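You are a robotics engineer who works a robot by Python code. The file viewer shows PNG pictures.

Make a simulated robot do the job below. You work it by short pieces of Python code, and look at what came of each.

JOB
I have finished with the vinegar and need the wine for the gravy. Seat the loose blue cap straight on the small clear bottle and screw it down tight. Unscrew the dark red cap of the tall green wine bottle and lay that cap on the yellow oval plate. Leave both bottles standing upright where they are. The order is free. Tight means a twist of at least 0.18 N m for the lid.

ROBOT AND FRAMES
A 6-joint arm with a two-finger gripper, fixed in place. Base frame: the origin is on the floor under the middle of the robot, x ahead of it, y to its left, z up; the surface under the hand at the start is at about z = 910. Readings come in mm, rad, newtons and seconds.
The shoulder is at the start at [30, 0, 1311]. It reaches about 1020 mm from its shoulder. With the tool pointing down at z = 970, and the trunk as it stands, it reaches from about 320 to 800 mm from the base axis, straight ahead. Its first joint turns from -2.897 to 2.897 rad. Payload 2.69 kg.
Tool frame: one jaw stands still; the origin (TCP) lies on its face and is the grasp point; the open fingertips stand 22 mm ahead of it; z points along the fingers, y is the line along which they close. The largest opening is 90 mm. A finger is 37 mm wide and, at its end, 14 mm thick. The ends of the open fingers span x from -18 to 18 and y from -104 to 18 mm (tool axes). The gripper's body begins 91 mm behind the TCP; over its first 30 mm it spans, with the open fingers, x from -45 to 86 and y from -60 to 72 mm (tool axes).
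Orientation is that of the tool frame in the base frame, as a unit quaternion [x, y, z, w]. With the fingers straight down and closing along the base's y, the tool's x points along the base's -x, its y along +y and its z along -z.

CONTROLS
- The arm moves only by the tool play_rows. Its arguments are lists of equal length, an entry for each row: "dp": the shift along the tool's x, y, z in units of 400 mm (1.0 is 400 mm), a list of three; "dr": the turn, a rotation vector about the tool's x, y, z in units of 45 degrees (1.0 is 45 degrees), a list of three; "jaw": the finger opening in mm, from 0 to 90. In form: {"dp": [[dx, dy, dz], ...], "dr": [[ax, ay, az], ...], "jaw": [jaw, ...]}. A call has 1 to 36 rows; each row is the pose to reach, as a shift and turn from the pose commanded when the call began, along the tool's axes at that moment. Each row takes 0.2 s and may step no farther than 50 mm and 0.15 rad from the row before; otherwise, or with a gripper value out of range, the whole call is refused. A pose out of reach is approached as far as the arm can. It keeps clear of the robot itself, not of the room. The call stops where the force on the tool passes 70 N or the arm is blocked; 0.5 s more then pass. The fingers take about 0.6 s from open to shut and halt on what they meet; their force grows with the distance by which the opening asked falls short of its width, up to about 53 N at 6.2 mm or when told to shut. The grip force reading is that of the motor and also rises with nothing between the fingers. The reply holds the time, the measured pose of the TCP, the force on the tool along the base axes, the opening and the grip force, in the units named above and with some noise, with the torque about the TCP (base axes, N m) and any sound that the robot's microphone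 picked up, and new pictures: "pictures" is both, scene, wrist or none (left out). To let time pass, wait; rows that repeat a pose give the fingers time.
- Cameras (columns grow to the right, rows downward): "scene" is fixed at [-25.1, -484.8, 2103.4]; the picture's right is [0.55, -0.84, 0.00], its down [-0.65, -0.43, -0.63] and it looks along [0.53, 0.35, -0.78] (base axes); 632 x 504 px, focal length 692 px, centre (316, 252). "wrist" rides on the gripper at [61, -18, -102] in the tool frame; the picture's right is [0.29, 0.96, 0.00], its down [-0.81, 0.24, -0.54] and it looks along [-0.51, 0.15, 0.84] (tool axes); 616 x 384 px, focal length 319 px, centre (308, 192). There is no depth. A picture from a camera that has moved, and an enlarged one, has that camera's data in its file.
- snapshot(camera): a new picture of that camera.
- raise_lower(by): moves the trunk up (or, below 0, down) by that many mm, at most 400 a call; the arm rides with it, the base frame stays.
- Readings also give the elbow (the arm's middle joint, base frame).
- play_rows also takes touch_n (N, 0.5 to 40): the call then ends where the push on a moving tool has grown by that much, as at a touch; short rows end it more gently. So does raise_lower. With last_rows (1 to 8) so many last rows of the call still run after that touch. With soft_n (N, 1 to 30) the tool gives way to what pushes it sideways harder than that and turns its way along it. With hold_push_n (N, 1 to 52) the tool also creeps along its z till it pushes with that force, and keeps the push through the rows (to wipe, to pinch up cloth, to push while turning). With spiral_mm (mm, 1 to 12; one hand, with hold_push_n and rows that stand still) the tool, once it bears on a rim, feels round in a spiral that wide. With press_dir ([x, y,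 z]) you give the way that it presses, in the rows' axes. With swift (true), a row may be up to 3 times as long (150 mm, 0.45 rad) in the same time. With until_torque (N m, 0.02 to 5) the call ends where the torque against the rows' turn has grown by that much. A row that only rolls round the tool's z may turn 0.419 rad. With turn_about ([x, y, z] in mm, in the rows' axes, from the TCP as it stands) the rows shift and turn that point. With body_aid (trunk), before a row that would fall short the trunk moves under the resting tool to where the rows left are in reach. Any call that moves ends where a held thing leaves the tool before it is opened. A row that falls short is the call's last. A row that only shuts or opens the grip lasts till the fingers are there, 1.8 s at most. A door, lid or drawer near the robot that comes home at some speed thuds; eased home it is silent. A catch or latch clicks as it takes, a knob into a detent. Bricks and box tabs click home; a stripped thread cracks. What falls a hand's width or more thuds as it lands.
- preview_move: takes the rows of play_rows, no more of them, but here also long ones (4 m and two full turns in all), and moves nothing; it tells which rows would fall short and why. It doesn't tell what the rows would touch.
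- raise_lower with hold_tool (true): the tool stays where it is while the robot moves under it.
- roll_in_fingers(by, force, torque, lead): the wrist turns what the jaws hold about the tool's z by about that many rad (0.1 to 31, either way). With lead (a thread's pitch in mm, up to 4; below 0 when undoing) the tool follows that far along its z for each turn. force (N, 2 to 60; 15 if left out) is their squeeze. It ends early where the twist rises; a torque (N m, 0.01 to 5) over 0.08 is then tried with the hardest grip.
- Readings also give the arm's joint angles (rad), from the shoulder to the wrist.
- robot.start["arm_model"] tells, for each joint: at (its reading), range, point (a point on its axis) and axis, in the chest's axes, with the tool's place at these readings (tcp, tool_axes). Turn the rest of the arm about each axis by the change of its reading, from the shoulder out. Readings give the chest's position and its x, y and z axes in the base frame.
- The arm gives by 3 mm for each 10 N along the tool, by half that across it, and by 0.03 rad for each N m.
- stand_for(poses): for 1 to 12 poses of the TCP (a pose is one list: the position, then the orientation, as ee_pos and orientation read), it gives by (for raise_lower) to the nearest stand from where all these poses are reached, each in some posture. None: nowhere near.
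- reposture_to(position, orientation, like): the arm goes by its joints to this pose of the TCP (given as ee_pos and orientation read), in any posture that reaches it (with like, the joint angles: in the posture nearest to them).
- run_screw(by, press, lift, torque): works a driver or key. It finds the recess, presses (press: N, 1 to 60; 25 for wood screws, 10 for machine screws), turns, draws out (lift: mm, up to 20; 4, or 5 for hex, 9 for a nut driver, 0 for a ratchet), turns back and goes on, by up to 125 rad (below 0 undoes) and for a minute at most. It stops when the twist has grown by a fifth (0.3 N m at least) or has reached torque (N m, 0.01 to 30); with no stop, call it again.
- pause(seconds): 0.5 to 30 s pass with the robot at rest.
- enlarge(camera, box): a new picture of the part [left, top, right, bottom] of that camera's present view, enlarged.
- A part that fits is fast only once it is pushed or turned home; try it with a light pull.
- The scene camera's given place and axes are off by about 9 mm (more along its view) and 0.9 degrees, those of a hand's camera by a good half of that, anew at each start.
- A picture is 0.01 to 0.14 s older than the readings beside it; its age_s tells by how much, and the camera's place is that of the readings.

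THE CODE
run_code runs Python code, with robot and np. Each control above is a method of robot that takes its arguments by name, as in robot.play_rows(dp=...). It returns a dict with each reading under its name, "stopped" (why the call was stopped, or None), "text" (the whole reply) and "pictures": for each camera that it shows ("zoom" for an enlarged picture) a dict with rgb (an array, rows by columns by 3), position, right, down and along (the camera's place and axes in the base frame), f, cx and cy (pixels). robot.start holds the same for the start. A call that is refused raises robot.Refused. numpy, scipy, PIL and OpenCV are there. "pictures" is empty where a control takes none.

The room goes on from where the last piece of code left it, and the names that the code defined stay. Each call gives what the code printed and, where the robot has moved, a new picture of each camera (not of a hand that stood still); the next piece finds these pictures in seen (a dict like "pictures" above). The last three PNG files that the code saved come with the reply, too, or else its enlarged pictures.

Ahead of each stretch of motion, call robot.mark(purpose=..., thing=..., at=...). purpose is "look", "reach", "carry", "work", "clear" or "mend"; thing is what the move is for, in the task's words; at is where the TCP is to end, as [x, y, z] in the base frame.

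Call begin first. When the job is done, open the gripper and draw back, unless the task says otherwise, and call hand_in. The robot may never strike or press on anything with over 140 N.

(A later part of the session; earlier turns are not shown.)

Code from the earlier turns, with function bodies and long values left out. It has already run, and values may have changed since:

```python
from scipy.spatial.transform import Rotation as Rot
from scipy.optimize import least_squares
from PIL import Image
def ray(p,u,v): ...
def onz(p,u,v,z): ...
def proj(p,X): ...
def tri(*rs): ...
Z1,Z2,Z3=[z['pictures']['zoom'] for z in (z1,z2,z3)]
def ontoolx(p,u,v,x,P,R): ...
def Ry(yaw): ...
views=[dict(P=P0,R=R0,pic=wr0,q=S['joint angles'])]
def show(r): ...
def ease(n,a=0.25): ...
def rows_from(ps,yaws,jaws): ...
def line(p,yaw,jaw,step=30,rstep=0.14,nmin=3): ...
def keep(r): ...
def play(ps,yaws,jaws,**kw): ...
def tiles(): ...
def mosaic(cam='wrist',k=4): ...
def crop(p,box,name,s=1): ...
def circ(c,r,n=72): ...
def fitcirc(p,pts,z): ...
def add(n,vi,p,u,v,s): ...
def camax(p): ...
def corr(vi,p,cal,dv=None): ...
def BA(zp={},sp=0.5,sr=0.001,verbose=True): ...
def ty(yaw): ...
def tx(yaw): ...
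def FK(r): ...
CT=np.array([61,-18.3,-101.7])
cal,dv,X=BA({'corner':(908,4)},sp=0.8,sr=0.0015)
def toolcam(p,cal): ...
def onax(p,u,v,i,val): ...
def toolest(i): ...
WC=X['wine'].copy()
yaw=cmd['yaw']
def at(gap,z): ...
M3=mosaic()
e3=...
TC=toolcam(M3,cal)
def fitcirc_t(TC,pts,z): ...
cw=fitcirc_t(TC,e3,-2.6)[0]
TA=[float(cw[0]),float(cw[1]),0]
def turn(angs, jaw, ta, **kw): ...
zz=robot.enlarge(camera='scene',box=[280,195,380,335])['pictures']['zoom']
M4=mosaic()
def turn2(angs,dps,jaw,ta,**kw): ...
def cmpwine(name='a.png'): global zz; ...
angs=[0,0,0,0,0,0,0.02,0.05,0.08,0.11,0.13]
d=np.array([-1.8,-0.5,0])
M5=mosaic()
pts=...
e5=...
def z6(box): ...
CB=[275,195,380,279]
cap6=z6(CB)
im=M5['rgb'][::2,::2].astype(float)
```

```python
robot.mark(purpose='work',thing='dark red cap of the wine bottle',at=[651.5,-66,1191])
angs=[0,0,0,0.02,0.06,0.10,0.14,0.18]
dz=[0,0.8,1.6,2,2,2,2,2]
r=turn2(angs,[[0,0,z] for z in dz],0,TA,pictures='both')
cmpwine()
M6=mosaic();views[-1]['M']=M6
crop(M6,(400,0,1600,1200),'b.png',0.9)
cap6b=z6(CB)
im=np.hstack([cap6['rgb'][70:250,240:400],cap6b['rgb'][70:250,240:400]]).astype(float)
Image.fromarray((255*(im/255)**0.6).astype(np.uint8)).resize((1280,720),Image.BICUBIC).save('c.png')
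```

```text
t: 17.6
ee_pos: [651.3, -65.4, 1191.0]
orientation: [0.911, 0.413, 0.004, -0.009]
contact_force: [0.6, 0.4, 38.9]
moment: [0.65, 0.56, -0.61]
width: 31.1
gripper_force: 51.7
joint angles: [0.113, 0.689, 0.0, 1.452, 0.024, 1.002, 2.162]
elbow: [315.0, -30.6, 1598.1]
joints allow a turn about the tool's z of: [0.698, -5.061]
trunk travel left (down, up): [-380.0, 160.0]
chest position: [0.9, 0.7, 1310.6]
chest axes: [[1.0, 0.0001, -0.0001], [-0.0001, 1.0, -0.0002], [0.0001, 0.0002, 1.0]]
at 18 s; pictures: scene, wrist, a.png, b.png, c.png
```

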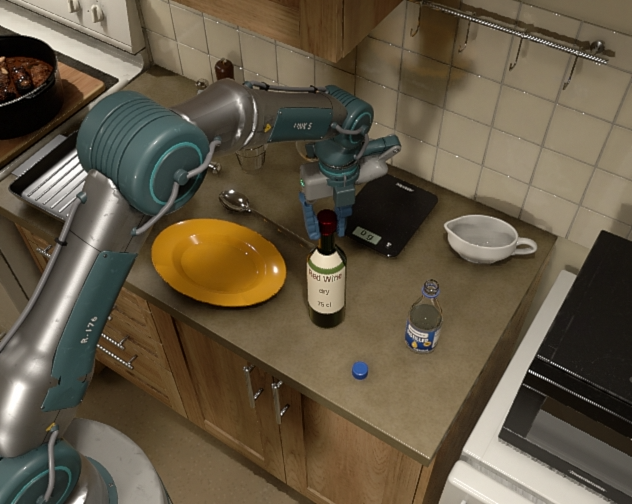

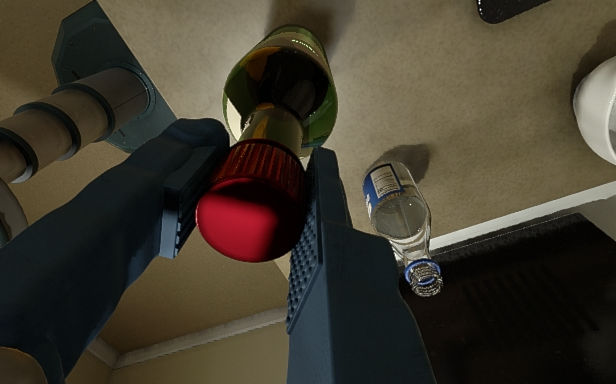

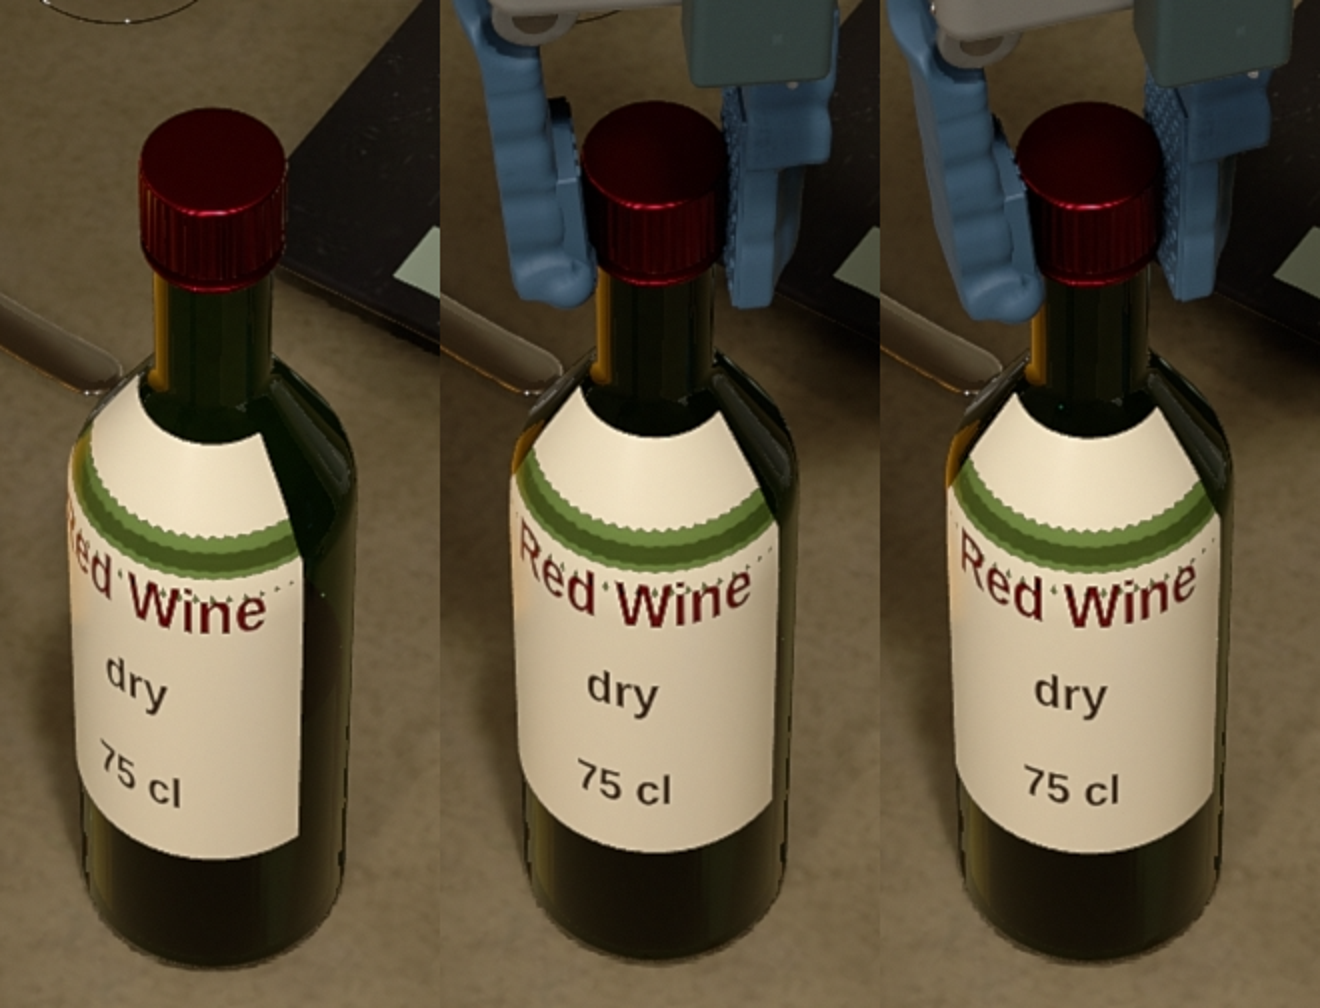

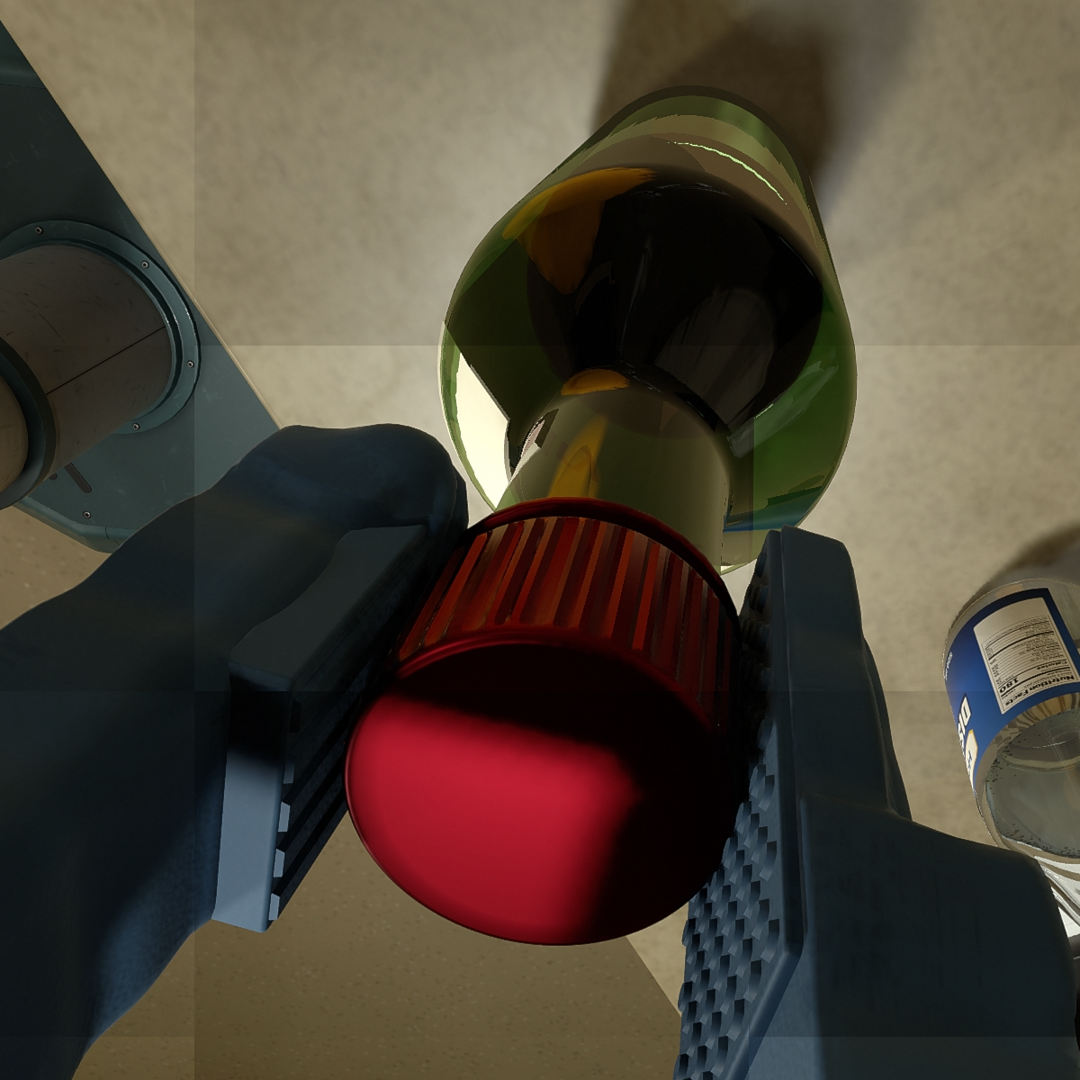

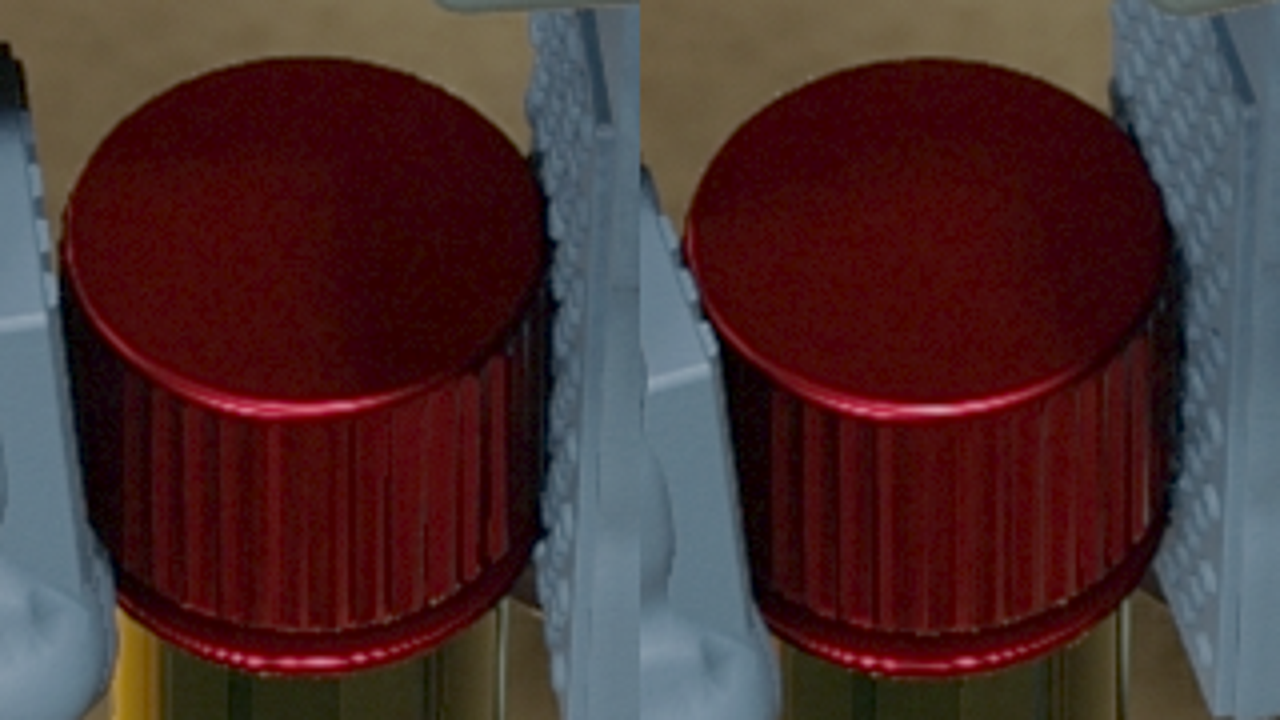

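```python
import os,glob
from scipy.ndimage import map_coordinates,gaussian_filter
print(len(glob.glob('*.png')))
def samp(p,Xs,ch=0):
    uv=proj(p,Xs);return map_coordinates(p['rgb'][...,ch].astype(float),[uv[...,1]-.5,uv[...,0]-.5],order=1)
th=np.linspace(-0.8,0.8,800)
strips=[]
for nm,M,zt,c in [('3',M3,-2.6,(-0.4,-16.8)),('4',M4,-3.2,(-0.6,-16.8)),('5',M5,-18,(0.3,-17.2)),('6',M6,-18.9,(0.2,-17.2))]:
    T=toolcam(M,cal);zs=np.linspace(zt+3,zt+21,60)
    Xs=np.stack(np.broadcast_arrays(c[0]+17.6*np.cos(th)[None],c[1]+17.6*np.sin(th)[None],zs[:,None]),-1)
    I=samp(T,Xs);strips.append(np.clip(I/I.max()*255,0,255))
    g=np.log(I.mean(0)+5);g-=gaussian_filter(g,60)
    print(nm,[(k,round(abs((g*np.exp(-1j*k*th)).mean()),3)) for k in (36,38,40,42,44)],np.angle((g*np.exp(-40j*th)).mean())/40)
Image.fromarray(np.vstack(strips).astype(np.uint8)).resize((1200,720)).save('a.png')
# label angle in plain scene pictures
def labstrip(p,c=None):
    q=corr('s',p,cal);a=np.linspace(-2.6-1.3,-2.6+1.3,520);zs=np.linspace(1100,980,240)
    c=WC if c is None else c
    Xs=np.stack(np.broadcast_arrays(c[0]+37.3*np.cos(a)[None],c[1]+37.3*np.sin(a)[None],zs[:,None]),-1)
    return samp(q,Xs,1)
Image.fromarray(np.vstack([labstrip(Z1),labstrip(zz,WC+[1,1.6,0])]).astype(np.uint8)).resize((1040,960)).save('b.png')
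```

```text
3
3 [(36, np.float64(0.029)), (38, np.float64(0.066)), (40, np.float64(0.063)), (42, np.float64(0.055)), (44, np.float64(0.051))] 0.06345652365599064
4 [(36, np.float64(0.032)), (38, np.float64(0.06)), (40, np.float64(0.073)), (42, np.float64(0.076)), (44, np.float64(0.051))] 0.022736202922270243
5 [(36, np.float64(0.045)), (38, np.float64(0.065)), (40, np.float64(0.078)), (42, np.float64(0.069)), (44, np.float64(0.051))] 0.05022069240646043
6 [(36, np.float64(0.073)), (38, np.float64(0.074)), (40, np.float64(0.081)), (42, np.float64(0.067)), (44, np.float64(0.047))] 0.011568216502297059
at 18 s; pictures: a.png, b.png
```

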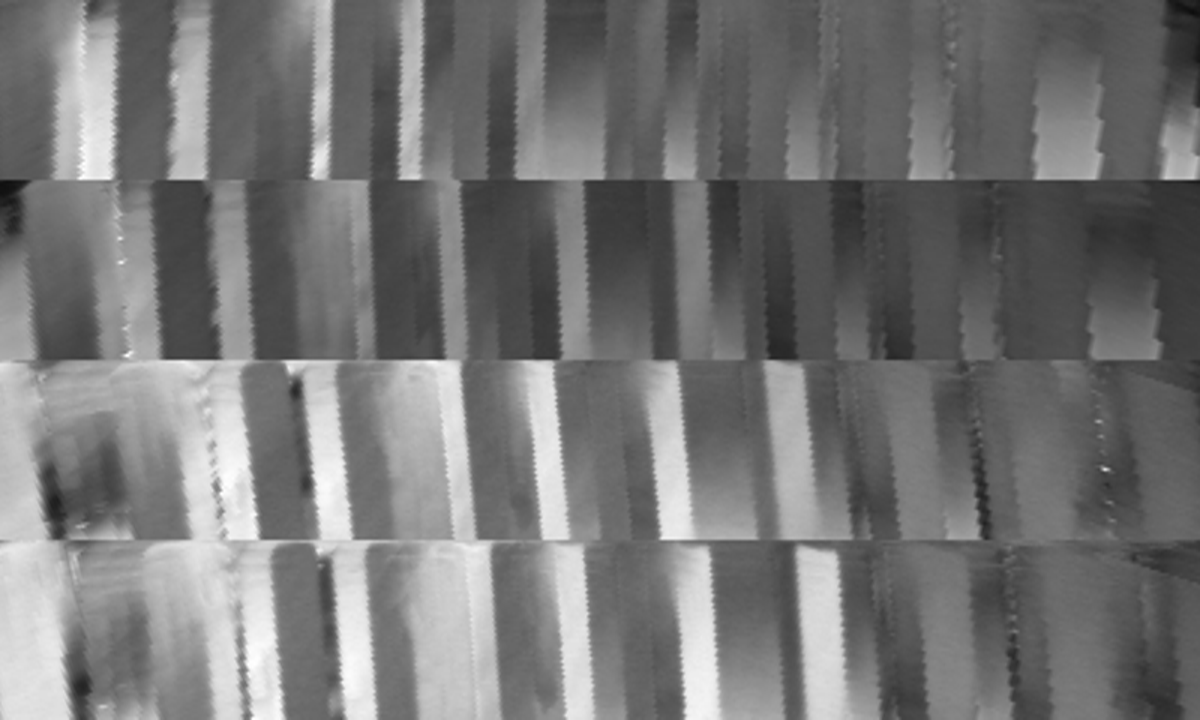

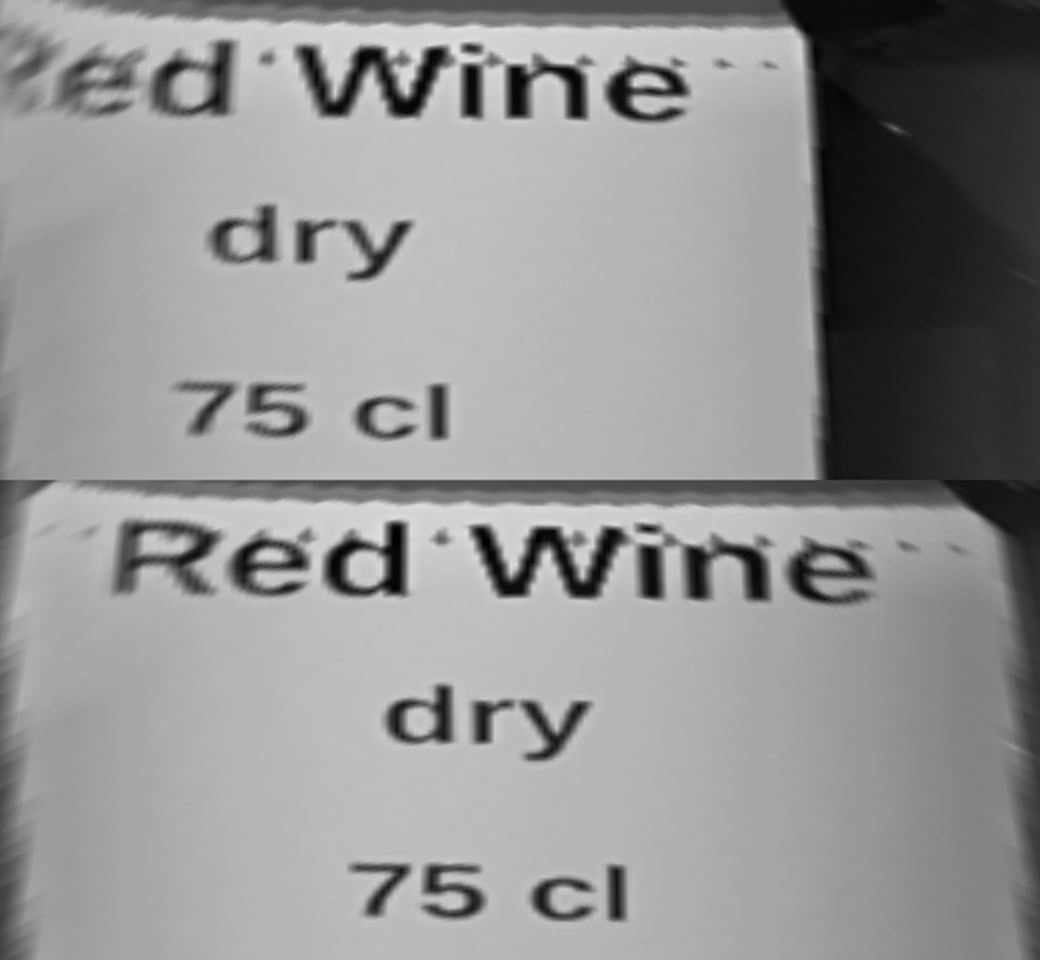

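```python
robot.mark(purpose='work',thing='dark red cap of the wine bottle',at=[653,-63.5,1190])
angs=[0.015,0.045,0.08,0.115,0.14]
dz=[0.6,0.9,1.1,1.2,1.3]
r=turn2(angs,[[0,0,z] for z in dz],0,TA,pictures='both')
zprev=zz;cmpwine()
M7=mosaic();views[-1]['M']=M7
def ribs(lst,name):
    strips=[]
    for M,zt,c in lst:
        T=toolcam(M,cal);zs=np.linspace(zt+3,zt+21,60)
        Xs=np.stack(np.broadcast_arrays(c[0]+17.6*np.cos(th)[None],c[1]+17.6*np.sin(th)[None],zs[:,None]),-1)
        I=samp(T,Xs);strips.append(np.clip(I/I.max()*255,0,255))
    Image.fromarray(np.vstack(strips).astype(np.uint8)).resize((1200,150*len(lst))).save(name)
ribs([(M6,-18.9,(0.2,-17.2)),(M7,-19.8,(0.2,-17.2))],'b.png')
Image.fromarray(np.vstack([labstrip(zprev,WC+[1,1.6,0]),labstrip(zz,WC+[1,1.6,0])]).astype(np.uint8)).resize((1040,960)).save('c.png')
```

```text
t: 18.9
ee_pos: [653.1, -64.1, 1188.0]
orientation: [0.879, 0.478, 0.0, -0.012]
contact_force: [-1.3, 1.1, 34.9]
moment: [0.67, 0.59, -0.46]
width: 31.1
gripper_force: 51.4
joint angles: [0.11, 0.7, 0.0, 1.44, 0.024, 1.012, 2.025]
elbow: [321.0, -33.4, 1597.1]
joints allow a turn about the tool's z of: [0.873, -4.887]
trunk travel left (down, up): [-380.0, 160.0]
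chest position: [1.2, 0.4, 1310.6]
chest axes: [[1.0, 0.0, -0.0003], [0.0, 1.0, 0.0], [0.0003, 0.0, 1.0]]
at 19 s; pictures: scene, wrist, a.png, b.png, c.png
```

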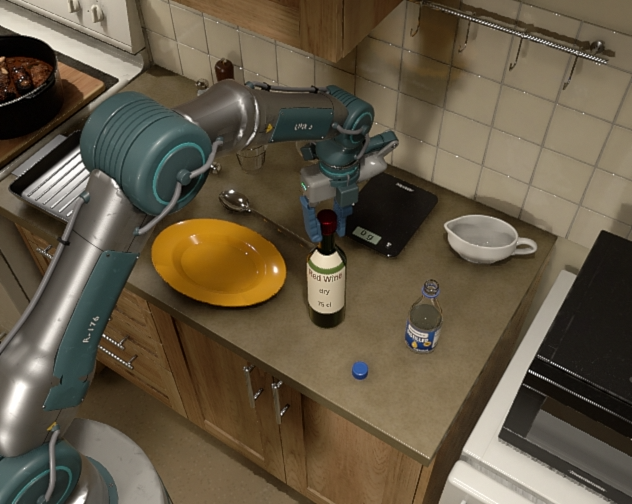

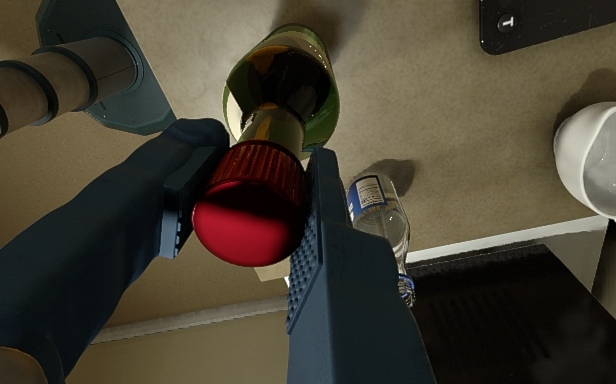

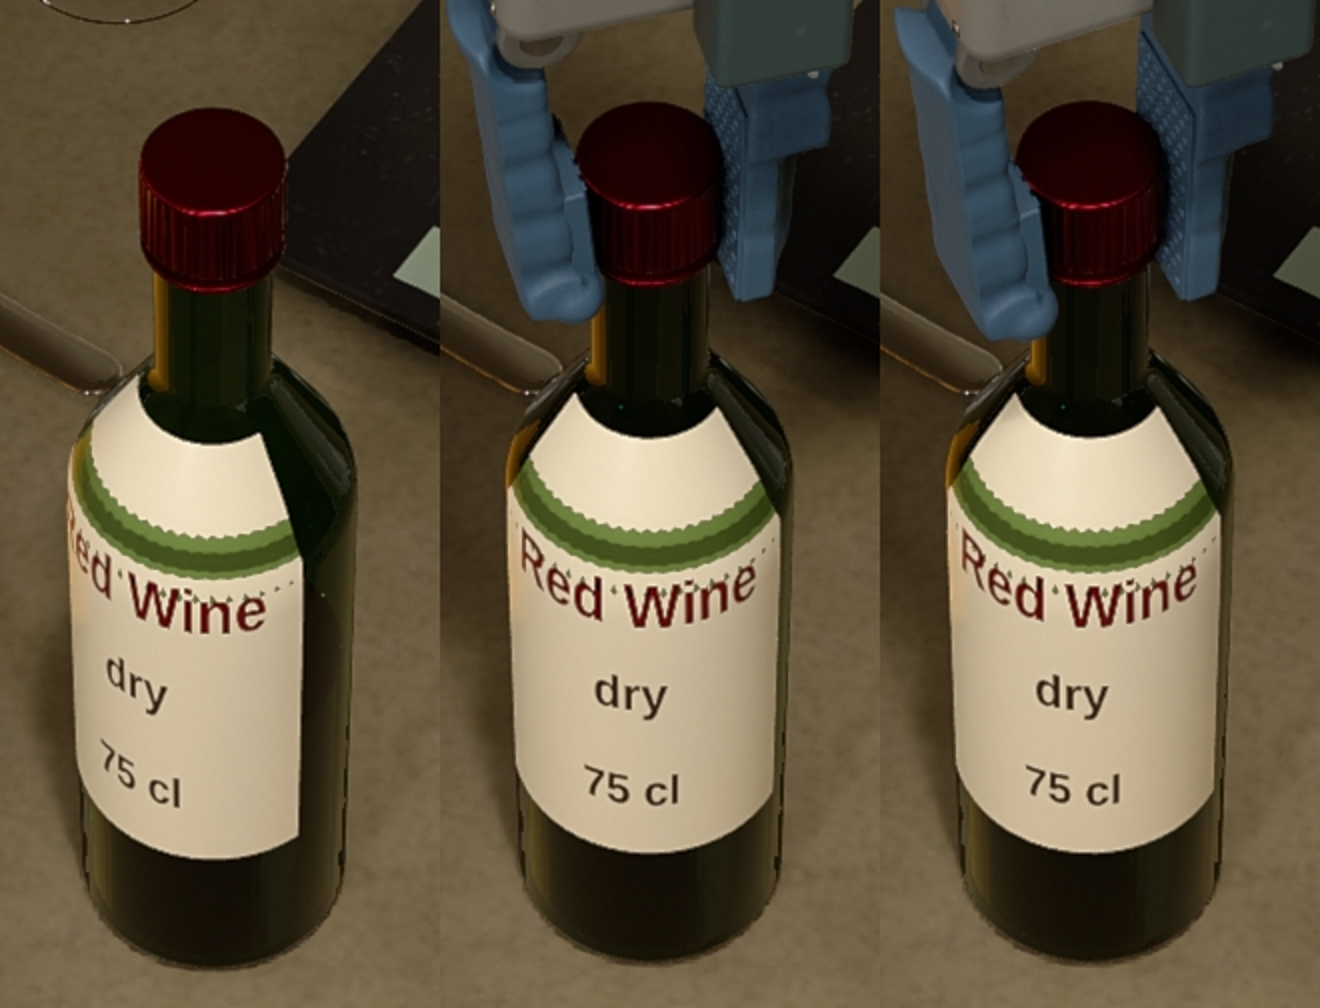

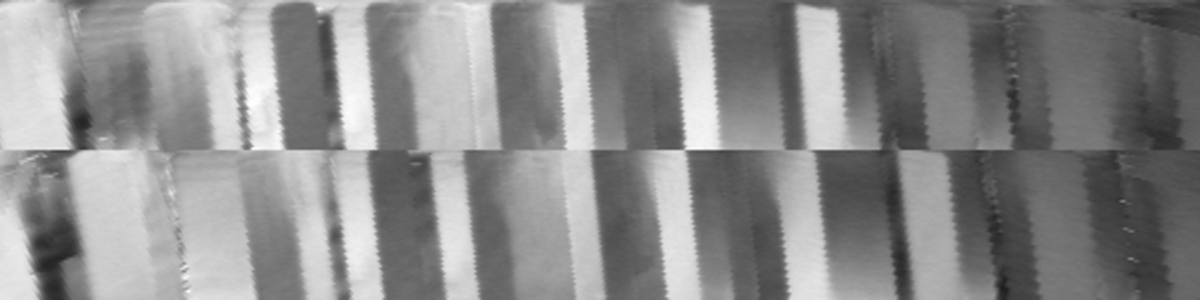

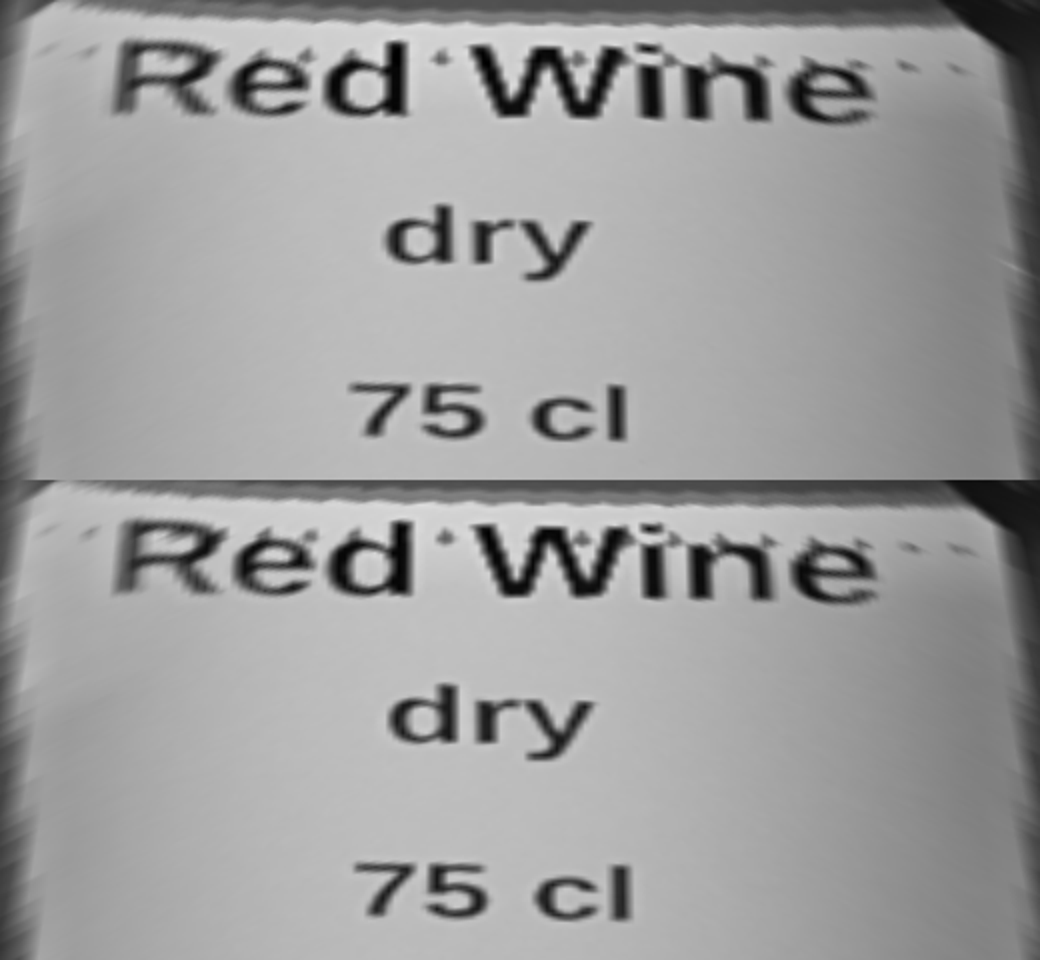

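```python
robot.mark(purpose='mend',thing='tall green wine bottle',at=[648,-69,1188])
yw=-2.13
dl=np.array([2.0,1.0,0]);d=np.array([dl@tx(yw),dl@ty(yw),-10.0])
ks=[0.3,0.7,0.95,1,1,1,1,1]
angs=[-0.01,-0.03,-0.07,-0.16,-0.28,-0.40,-0.49,-0.53]
r=turn2(angs,[d*k for k in ks],0,TA,pictures='both')
cmpwine()
M8=mosaic();views[-1]['M']=M8
crop(M8,(400,0,1600,1200),'b.png',0.9)
Image.fromarray(z6(CB)['rgb']).resize((1264,1008),Image.BICUBIC).save('c.png')
print(FK(r)[0],views[-1]['pic']['position']-views[-1]['R']@CT)
```

```text
t: 20.7
ee_pos: [647.4, -68.6, 1187.5]
orientation: [0.971, 0.241, 0.002, -0.008]
contact_force: [-1.3, 2.5, 14.8]
moment: [0.57, 0.2, 0.24]
width: 31.1
gripper_force: 50.6
joint angles: [0.117, 0.677, 0.0, 1.48, 0.019, 0.986, 2.525]
elbow: [313.6, -33.5, 1602.9]
joints allow a turn about the tool's z of: [0.349, -5.411]
trunk travel left (down, up): [-380.0, 160.0]
chest position: [3.2, -0.6, 1310.9]
chest axes: [[1.0, 0.0, -0.0022], [0.0, 1.0, 0.0001], [0.0022, -0.0001, 1.0]]
[ 643.967  -69.375 1191.363] [ 646.439  -68.617 1188.976]
at 21 s; pictures: scene, wrist, a.png, b.png, c.png
```

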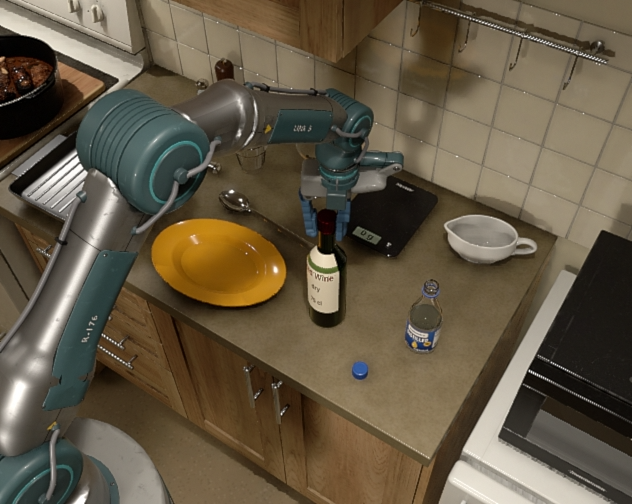

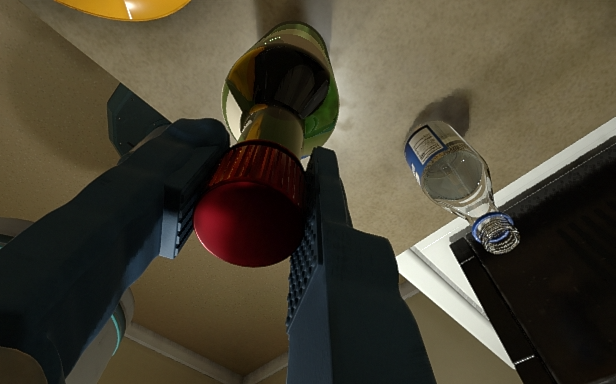

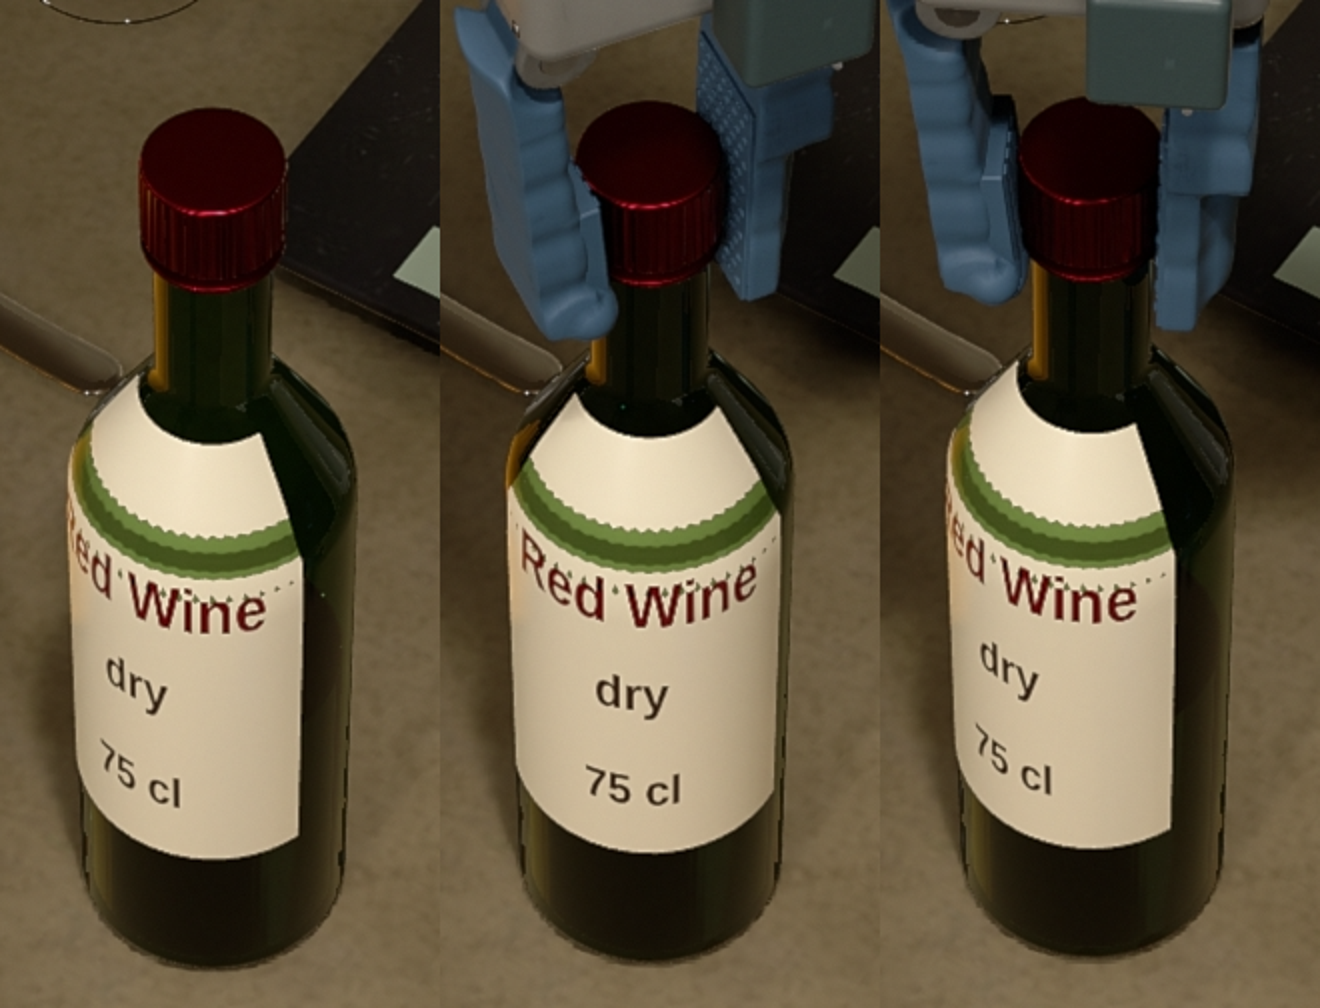

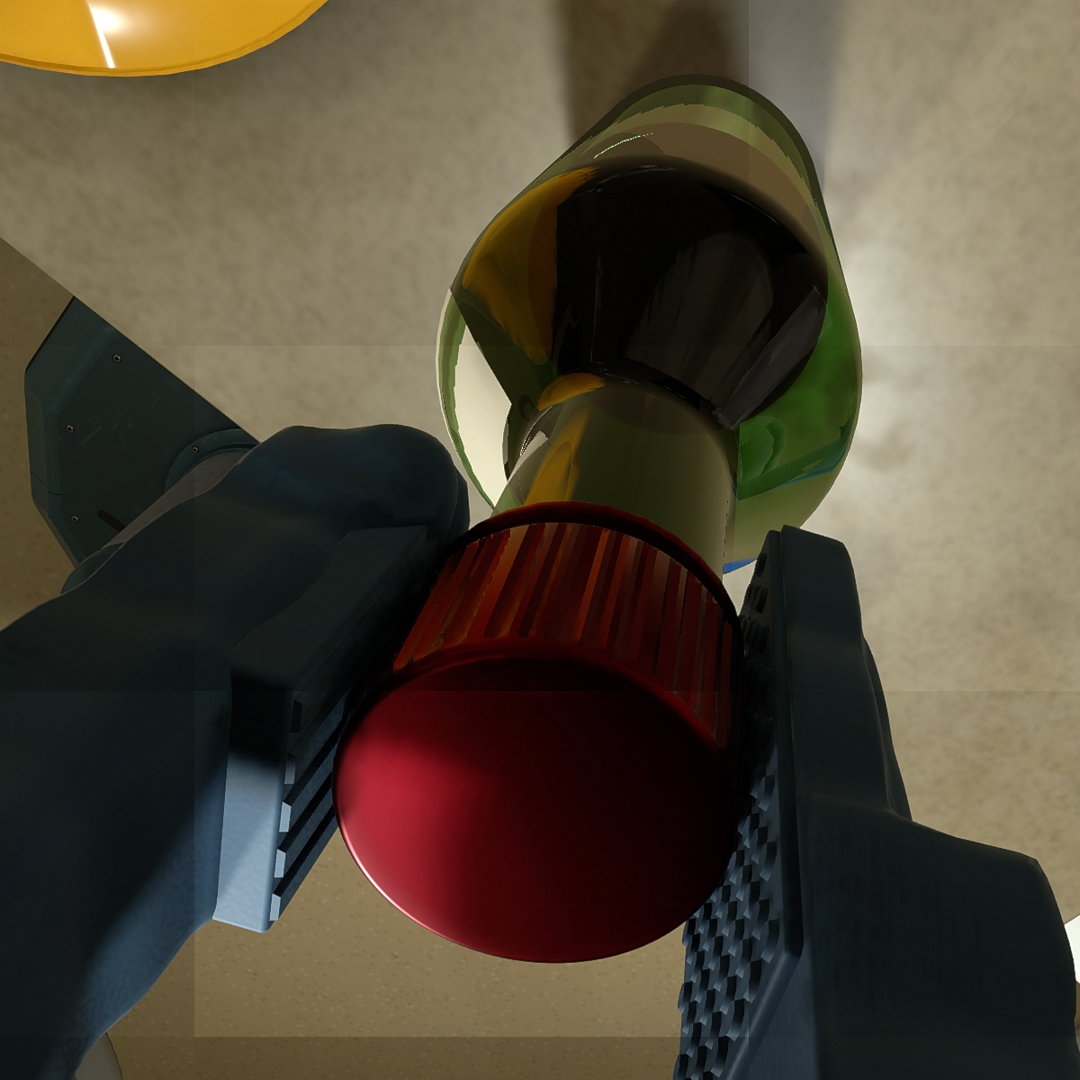

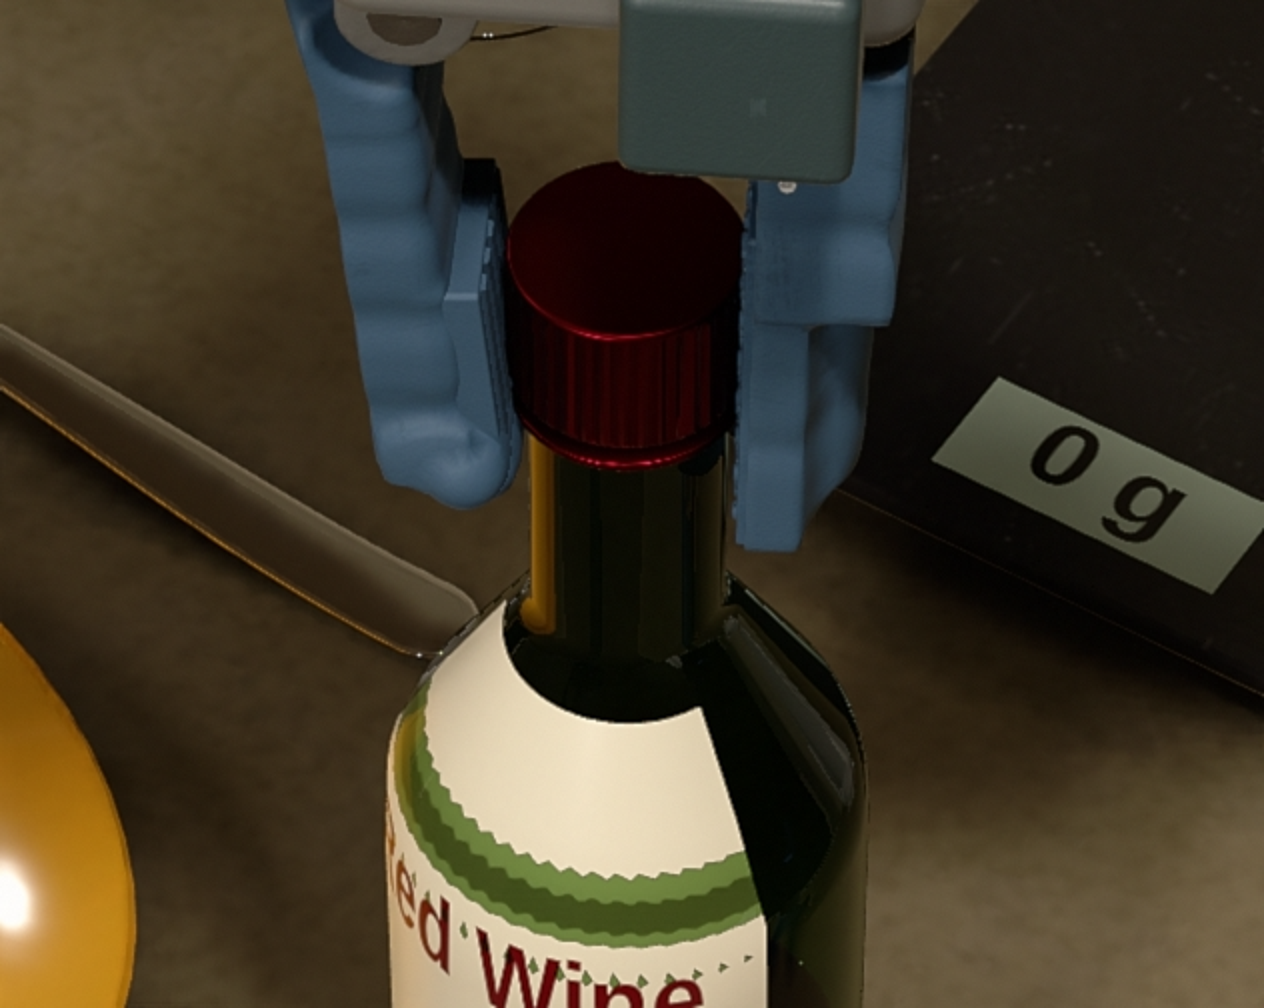

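```python
C={'p':np.array([646.4,-69.7,1180.8]),'R':Ry(-2.66)}
def Rt(yaw,al): return Ry(yaw)*Rot.from_rotvec([-al,0,0])
def rowsP(ps,Rs,jaws):
    Ri=C['R'].inv();drs=[];prev=np.zeros(3)
    for R in Rs:
        v=(Ri*R).as_rotvec();n=np.linalg.norm(v)
        if n>1e-6:
            cands=[v,v*(n-2*np.pi)/n];v=min(cands,key=lambda c:np.linalg.norm(c-prev))
        prev=v;drs.append((v/(np.pi/4)).tolist())
    return dict(dp=[(Ri.apply(np.array(p)-C['p'])/400).tolist() for p in ps],dr=drs,jaw=[float(j) for j in jaws])
def playP(ps,Rs,jaws,**kw):
    r=robot.play_rows(**rowsP(ps,Rs,jaws),**kw)
    if r['stopped'] is None: C.update(p=np.array(ps[-1],float),R=Rs[-1])
    print(r['text']);keep(r)
    if 'wrist' in r['pictures']: print('cam-tcp',views[-1]['pic']['position']-views[-1]['R']@CT,'cmd',C['p'])
    return r
WC2=np.array([640.5,-53.3,1210.8])
def wedge(yaw,al,zf,gap,c=None):
    c=WC2 if c is None else c
    R=Rt(yaw,al);E=c+17.6*ty(yaw)
    return E+R.apply([0,gap,-zf]),R
AL=np.radians(21)
print(Rt(-2.66,AL).apply([0,0,1]),ty(-2.66))
seq=[(C['p']+[0,0,4],C['R'],0),(C['p']+[0.5,0.3,7.4],C['R'],47),(*wedge(-2.66,0,-21,1.5),47)]
for k in ease(7): seq.append((*wedge(-2.66,AL*k,-21+37*k,2),47))
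seq+=[(*wedge(-2.66,AL,16,1),42),(*wedge(-2.66,AL,16,0),36),(*wedge(-2.66,AL,16,-0.8),32)]
ps,Rs,js=zip(*seq)
pv=robot.preview_move(**rowsP(ps,Rs,js))['text'];print(pv,ps[-1])
assert 'every row' in pv and Rt(-2.66,AL).apply([0,0,1])@ty(-2.66)>0
robot.mark(purpose='mend',thing='dark red cap of the wine bottle',at=ps[-1].tolist())
r=playP(ps,Rs,js,pictures='both')
cmpwine()
M9=mosaic();views[-1]['M']=M9
crop(M9,(300,0,1500,1200),'b.png',0.9)
cap9=z6(CB);Image.fromarray(cap9['rgb']).resize((1264,1008),Image.BICUBIC).save('c.png')
```

```text
[ 0.166 -0.318 -0.934] [ 0.463 -0.886  0.   ]
every row is in reach [ 645.65   -63.155 1225.451]
t: 23.9
ee_pos: [645.8, -62.5, 1225.4]
orientation: [0.956, 0.232, 0.044, 0.176]
contact_force: [0.9, -0.9, 0.0]
moment: [-0.03, -0.04, 0.01]
width: 34.6
gripper_force: 21.7
joint angles: [-0.023, 0.546, 0.0, 1.648, -0.45, 0.827, 2.974]
elbow: [277.2, 4.1, 1635.5]
joints allow a turn about the tool's z of: [0.0, -5.934]
trunk travel left (down, up): [-380.0, 160.0]
chest position: [4.0, -1.4, 1311.4]
chest axes: [[1.0, 0.0, -0.0033], [0.0, 1.0, 0.0001], [0.0033, -0.0001, 1.0]]
cam-tcp [ 645.377  -62.008 1226.267] cmd [ 645.65   -63.155 1225.451]
at 24 s; pictures: scene, wrist, a.png, b.png, c.png
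```

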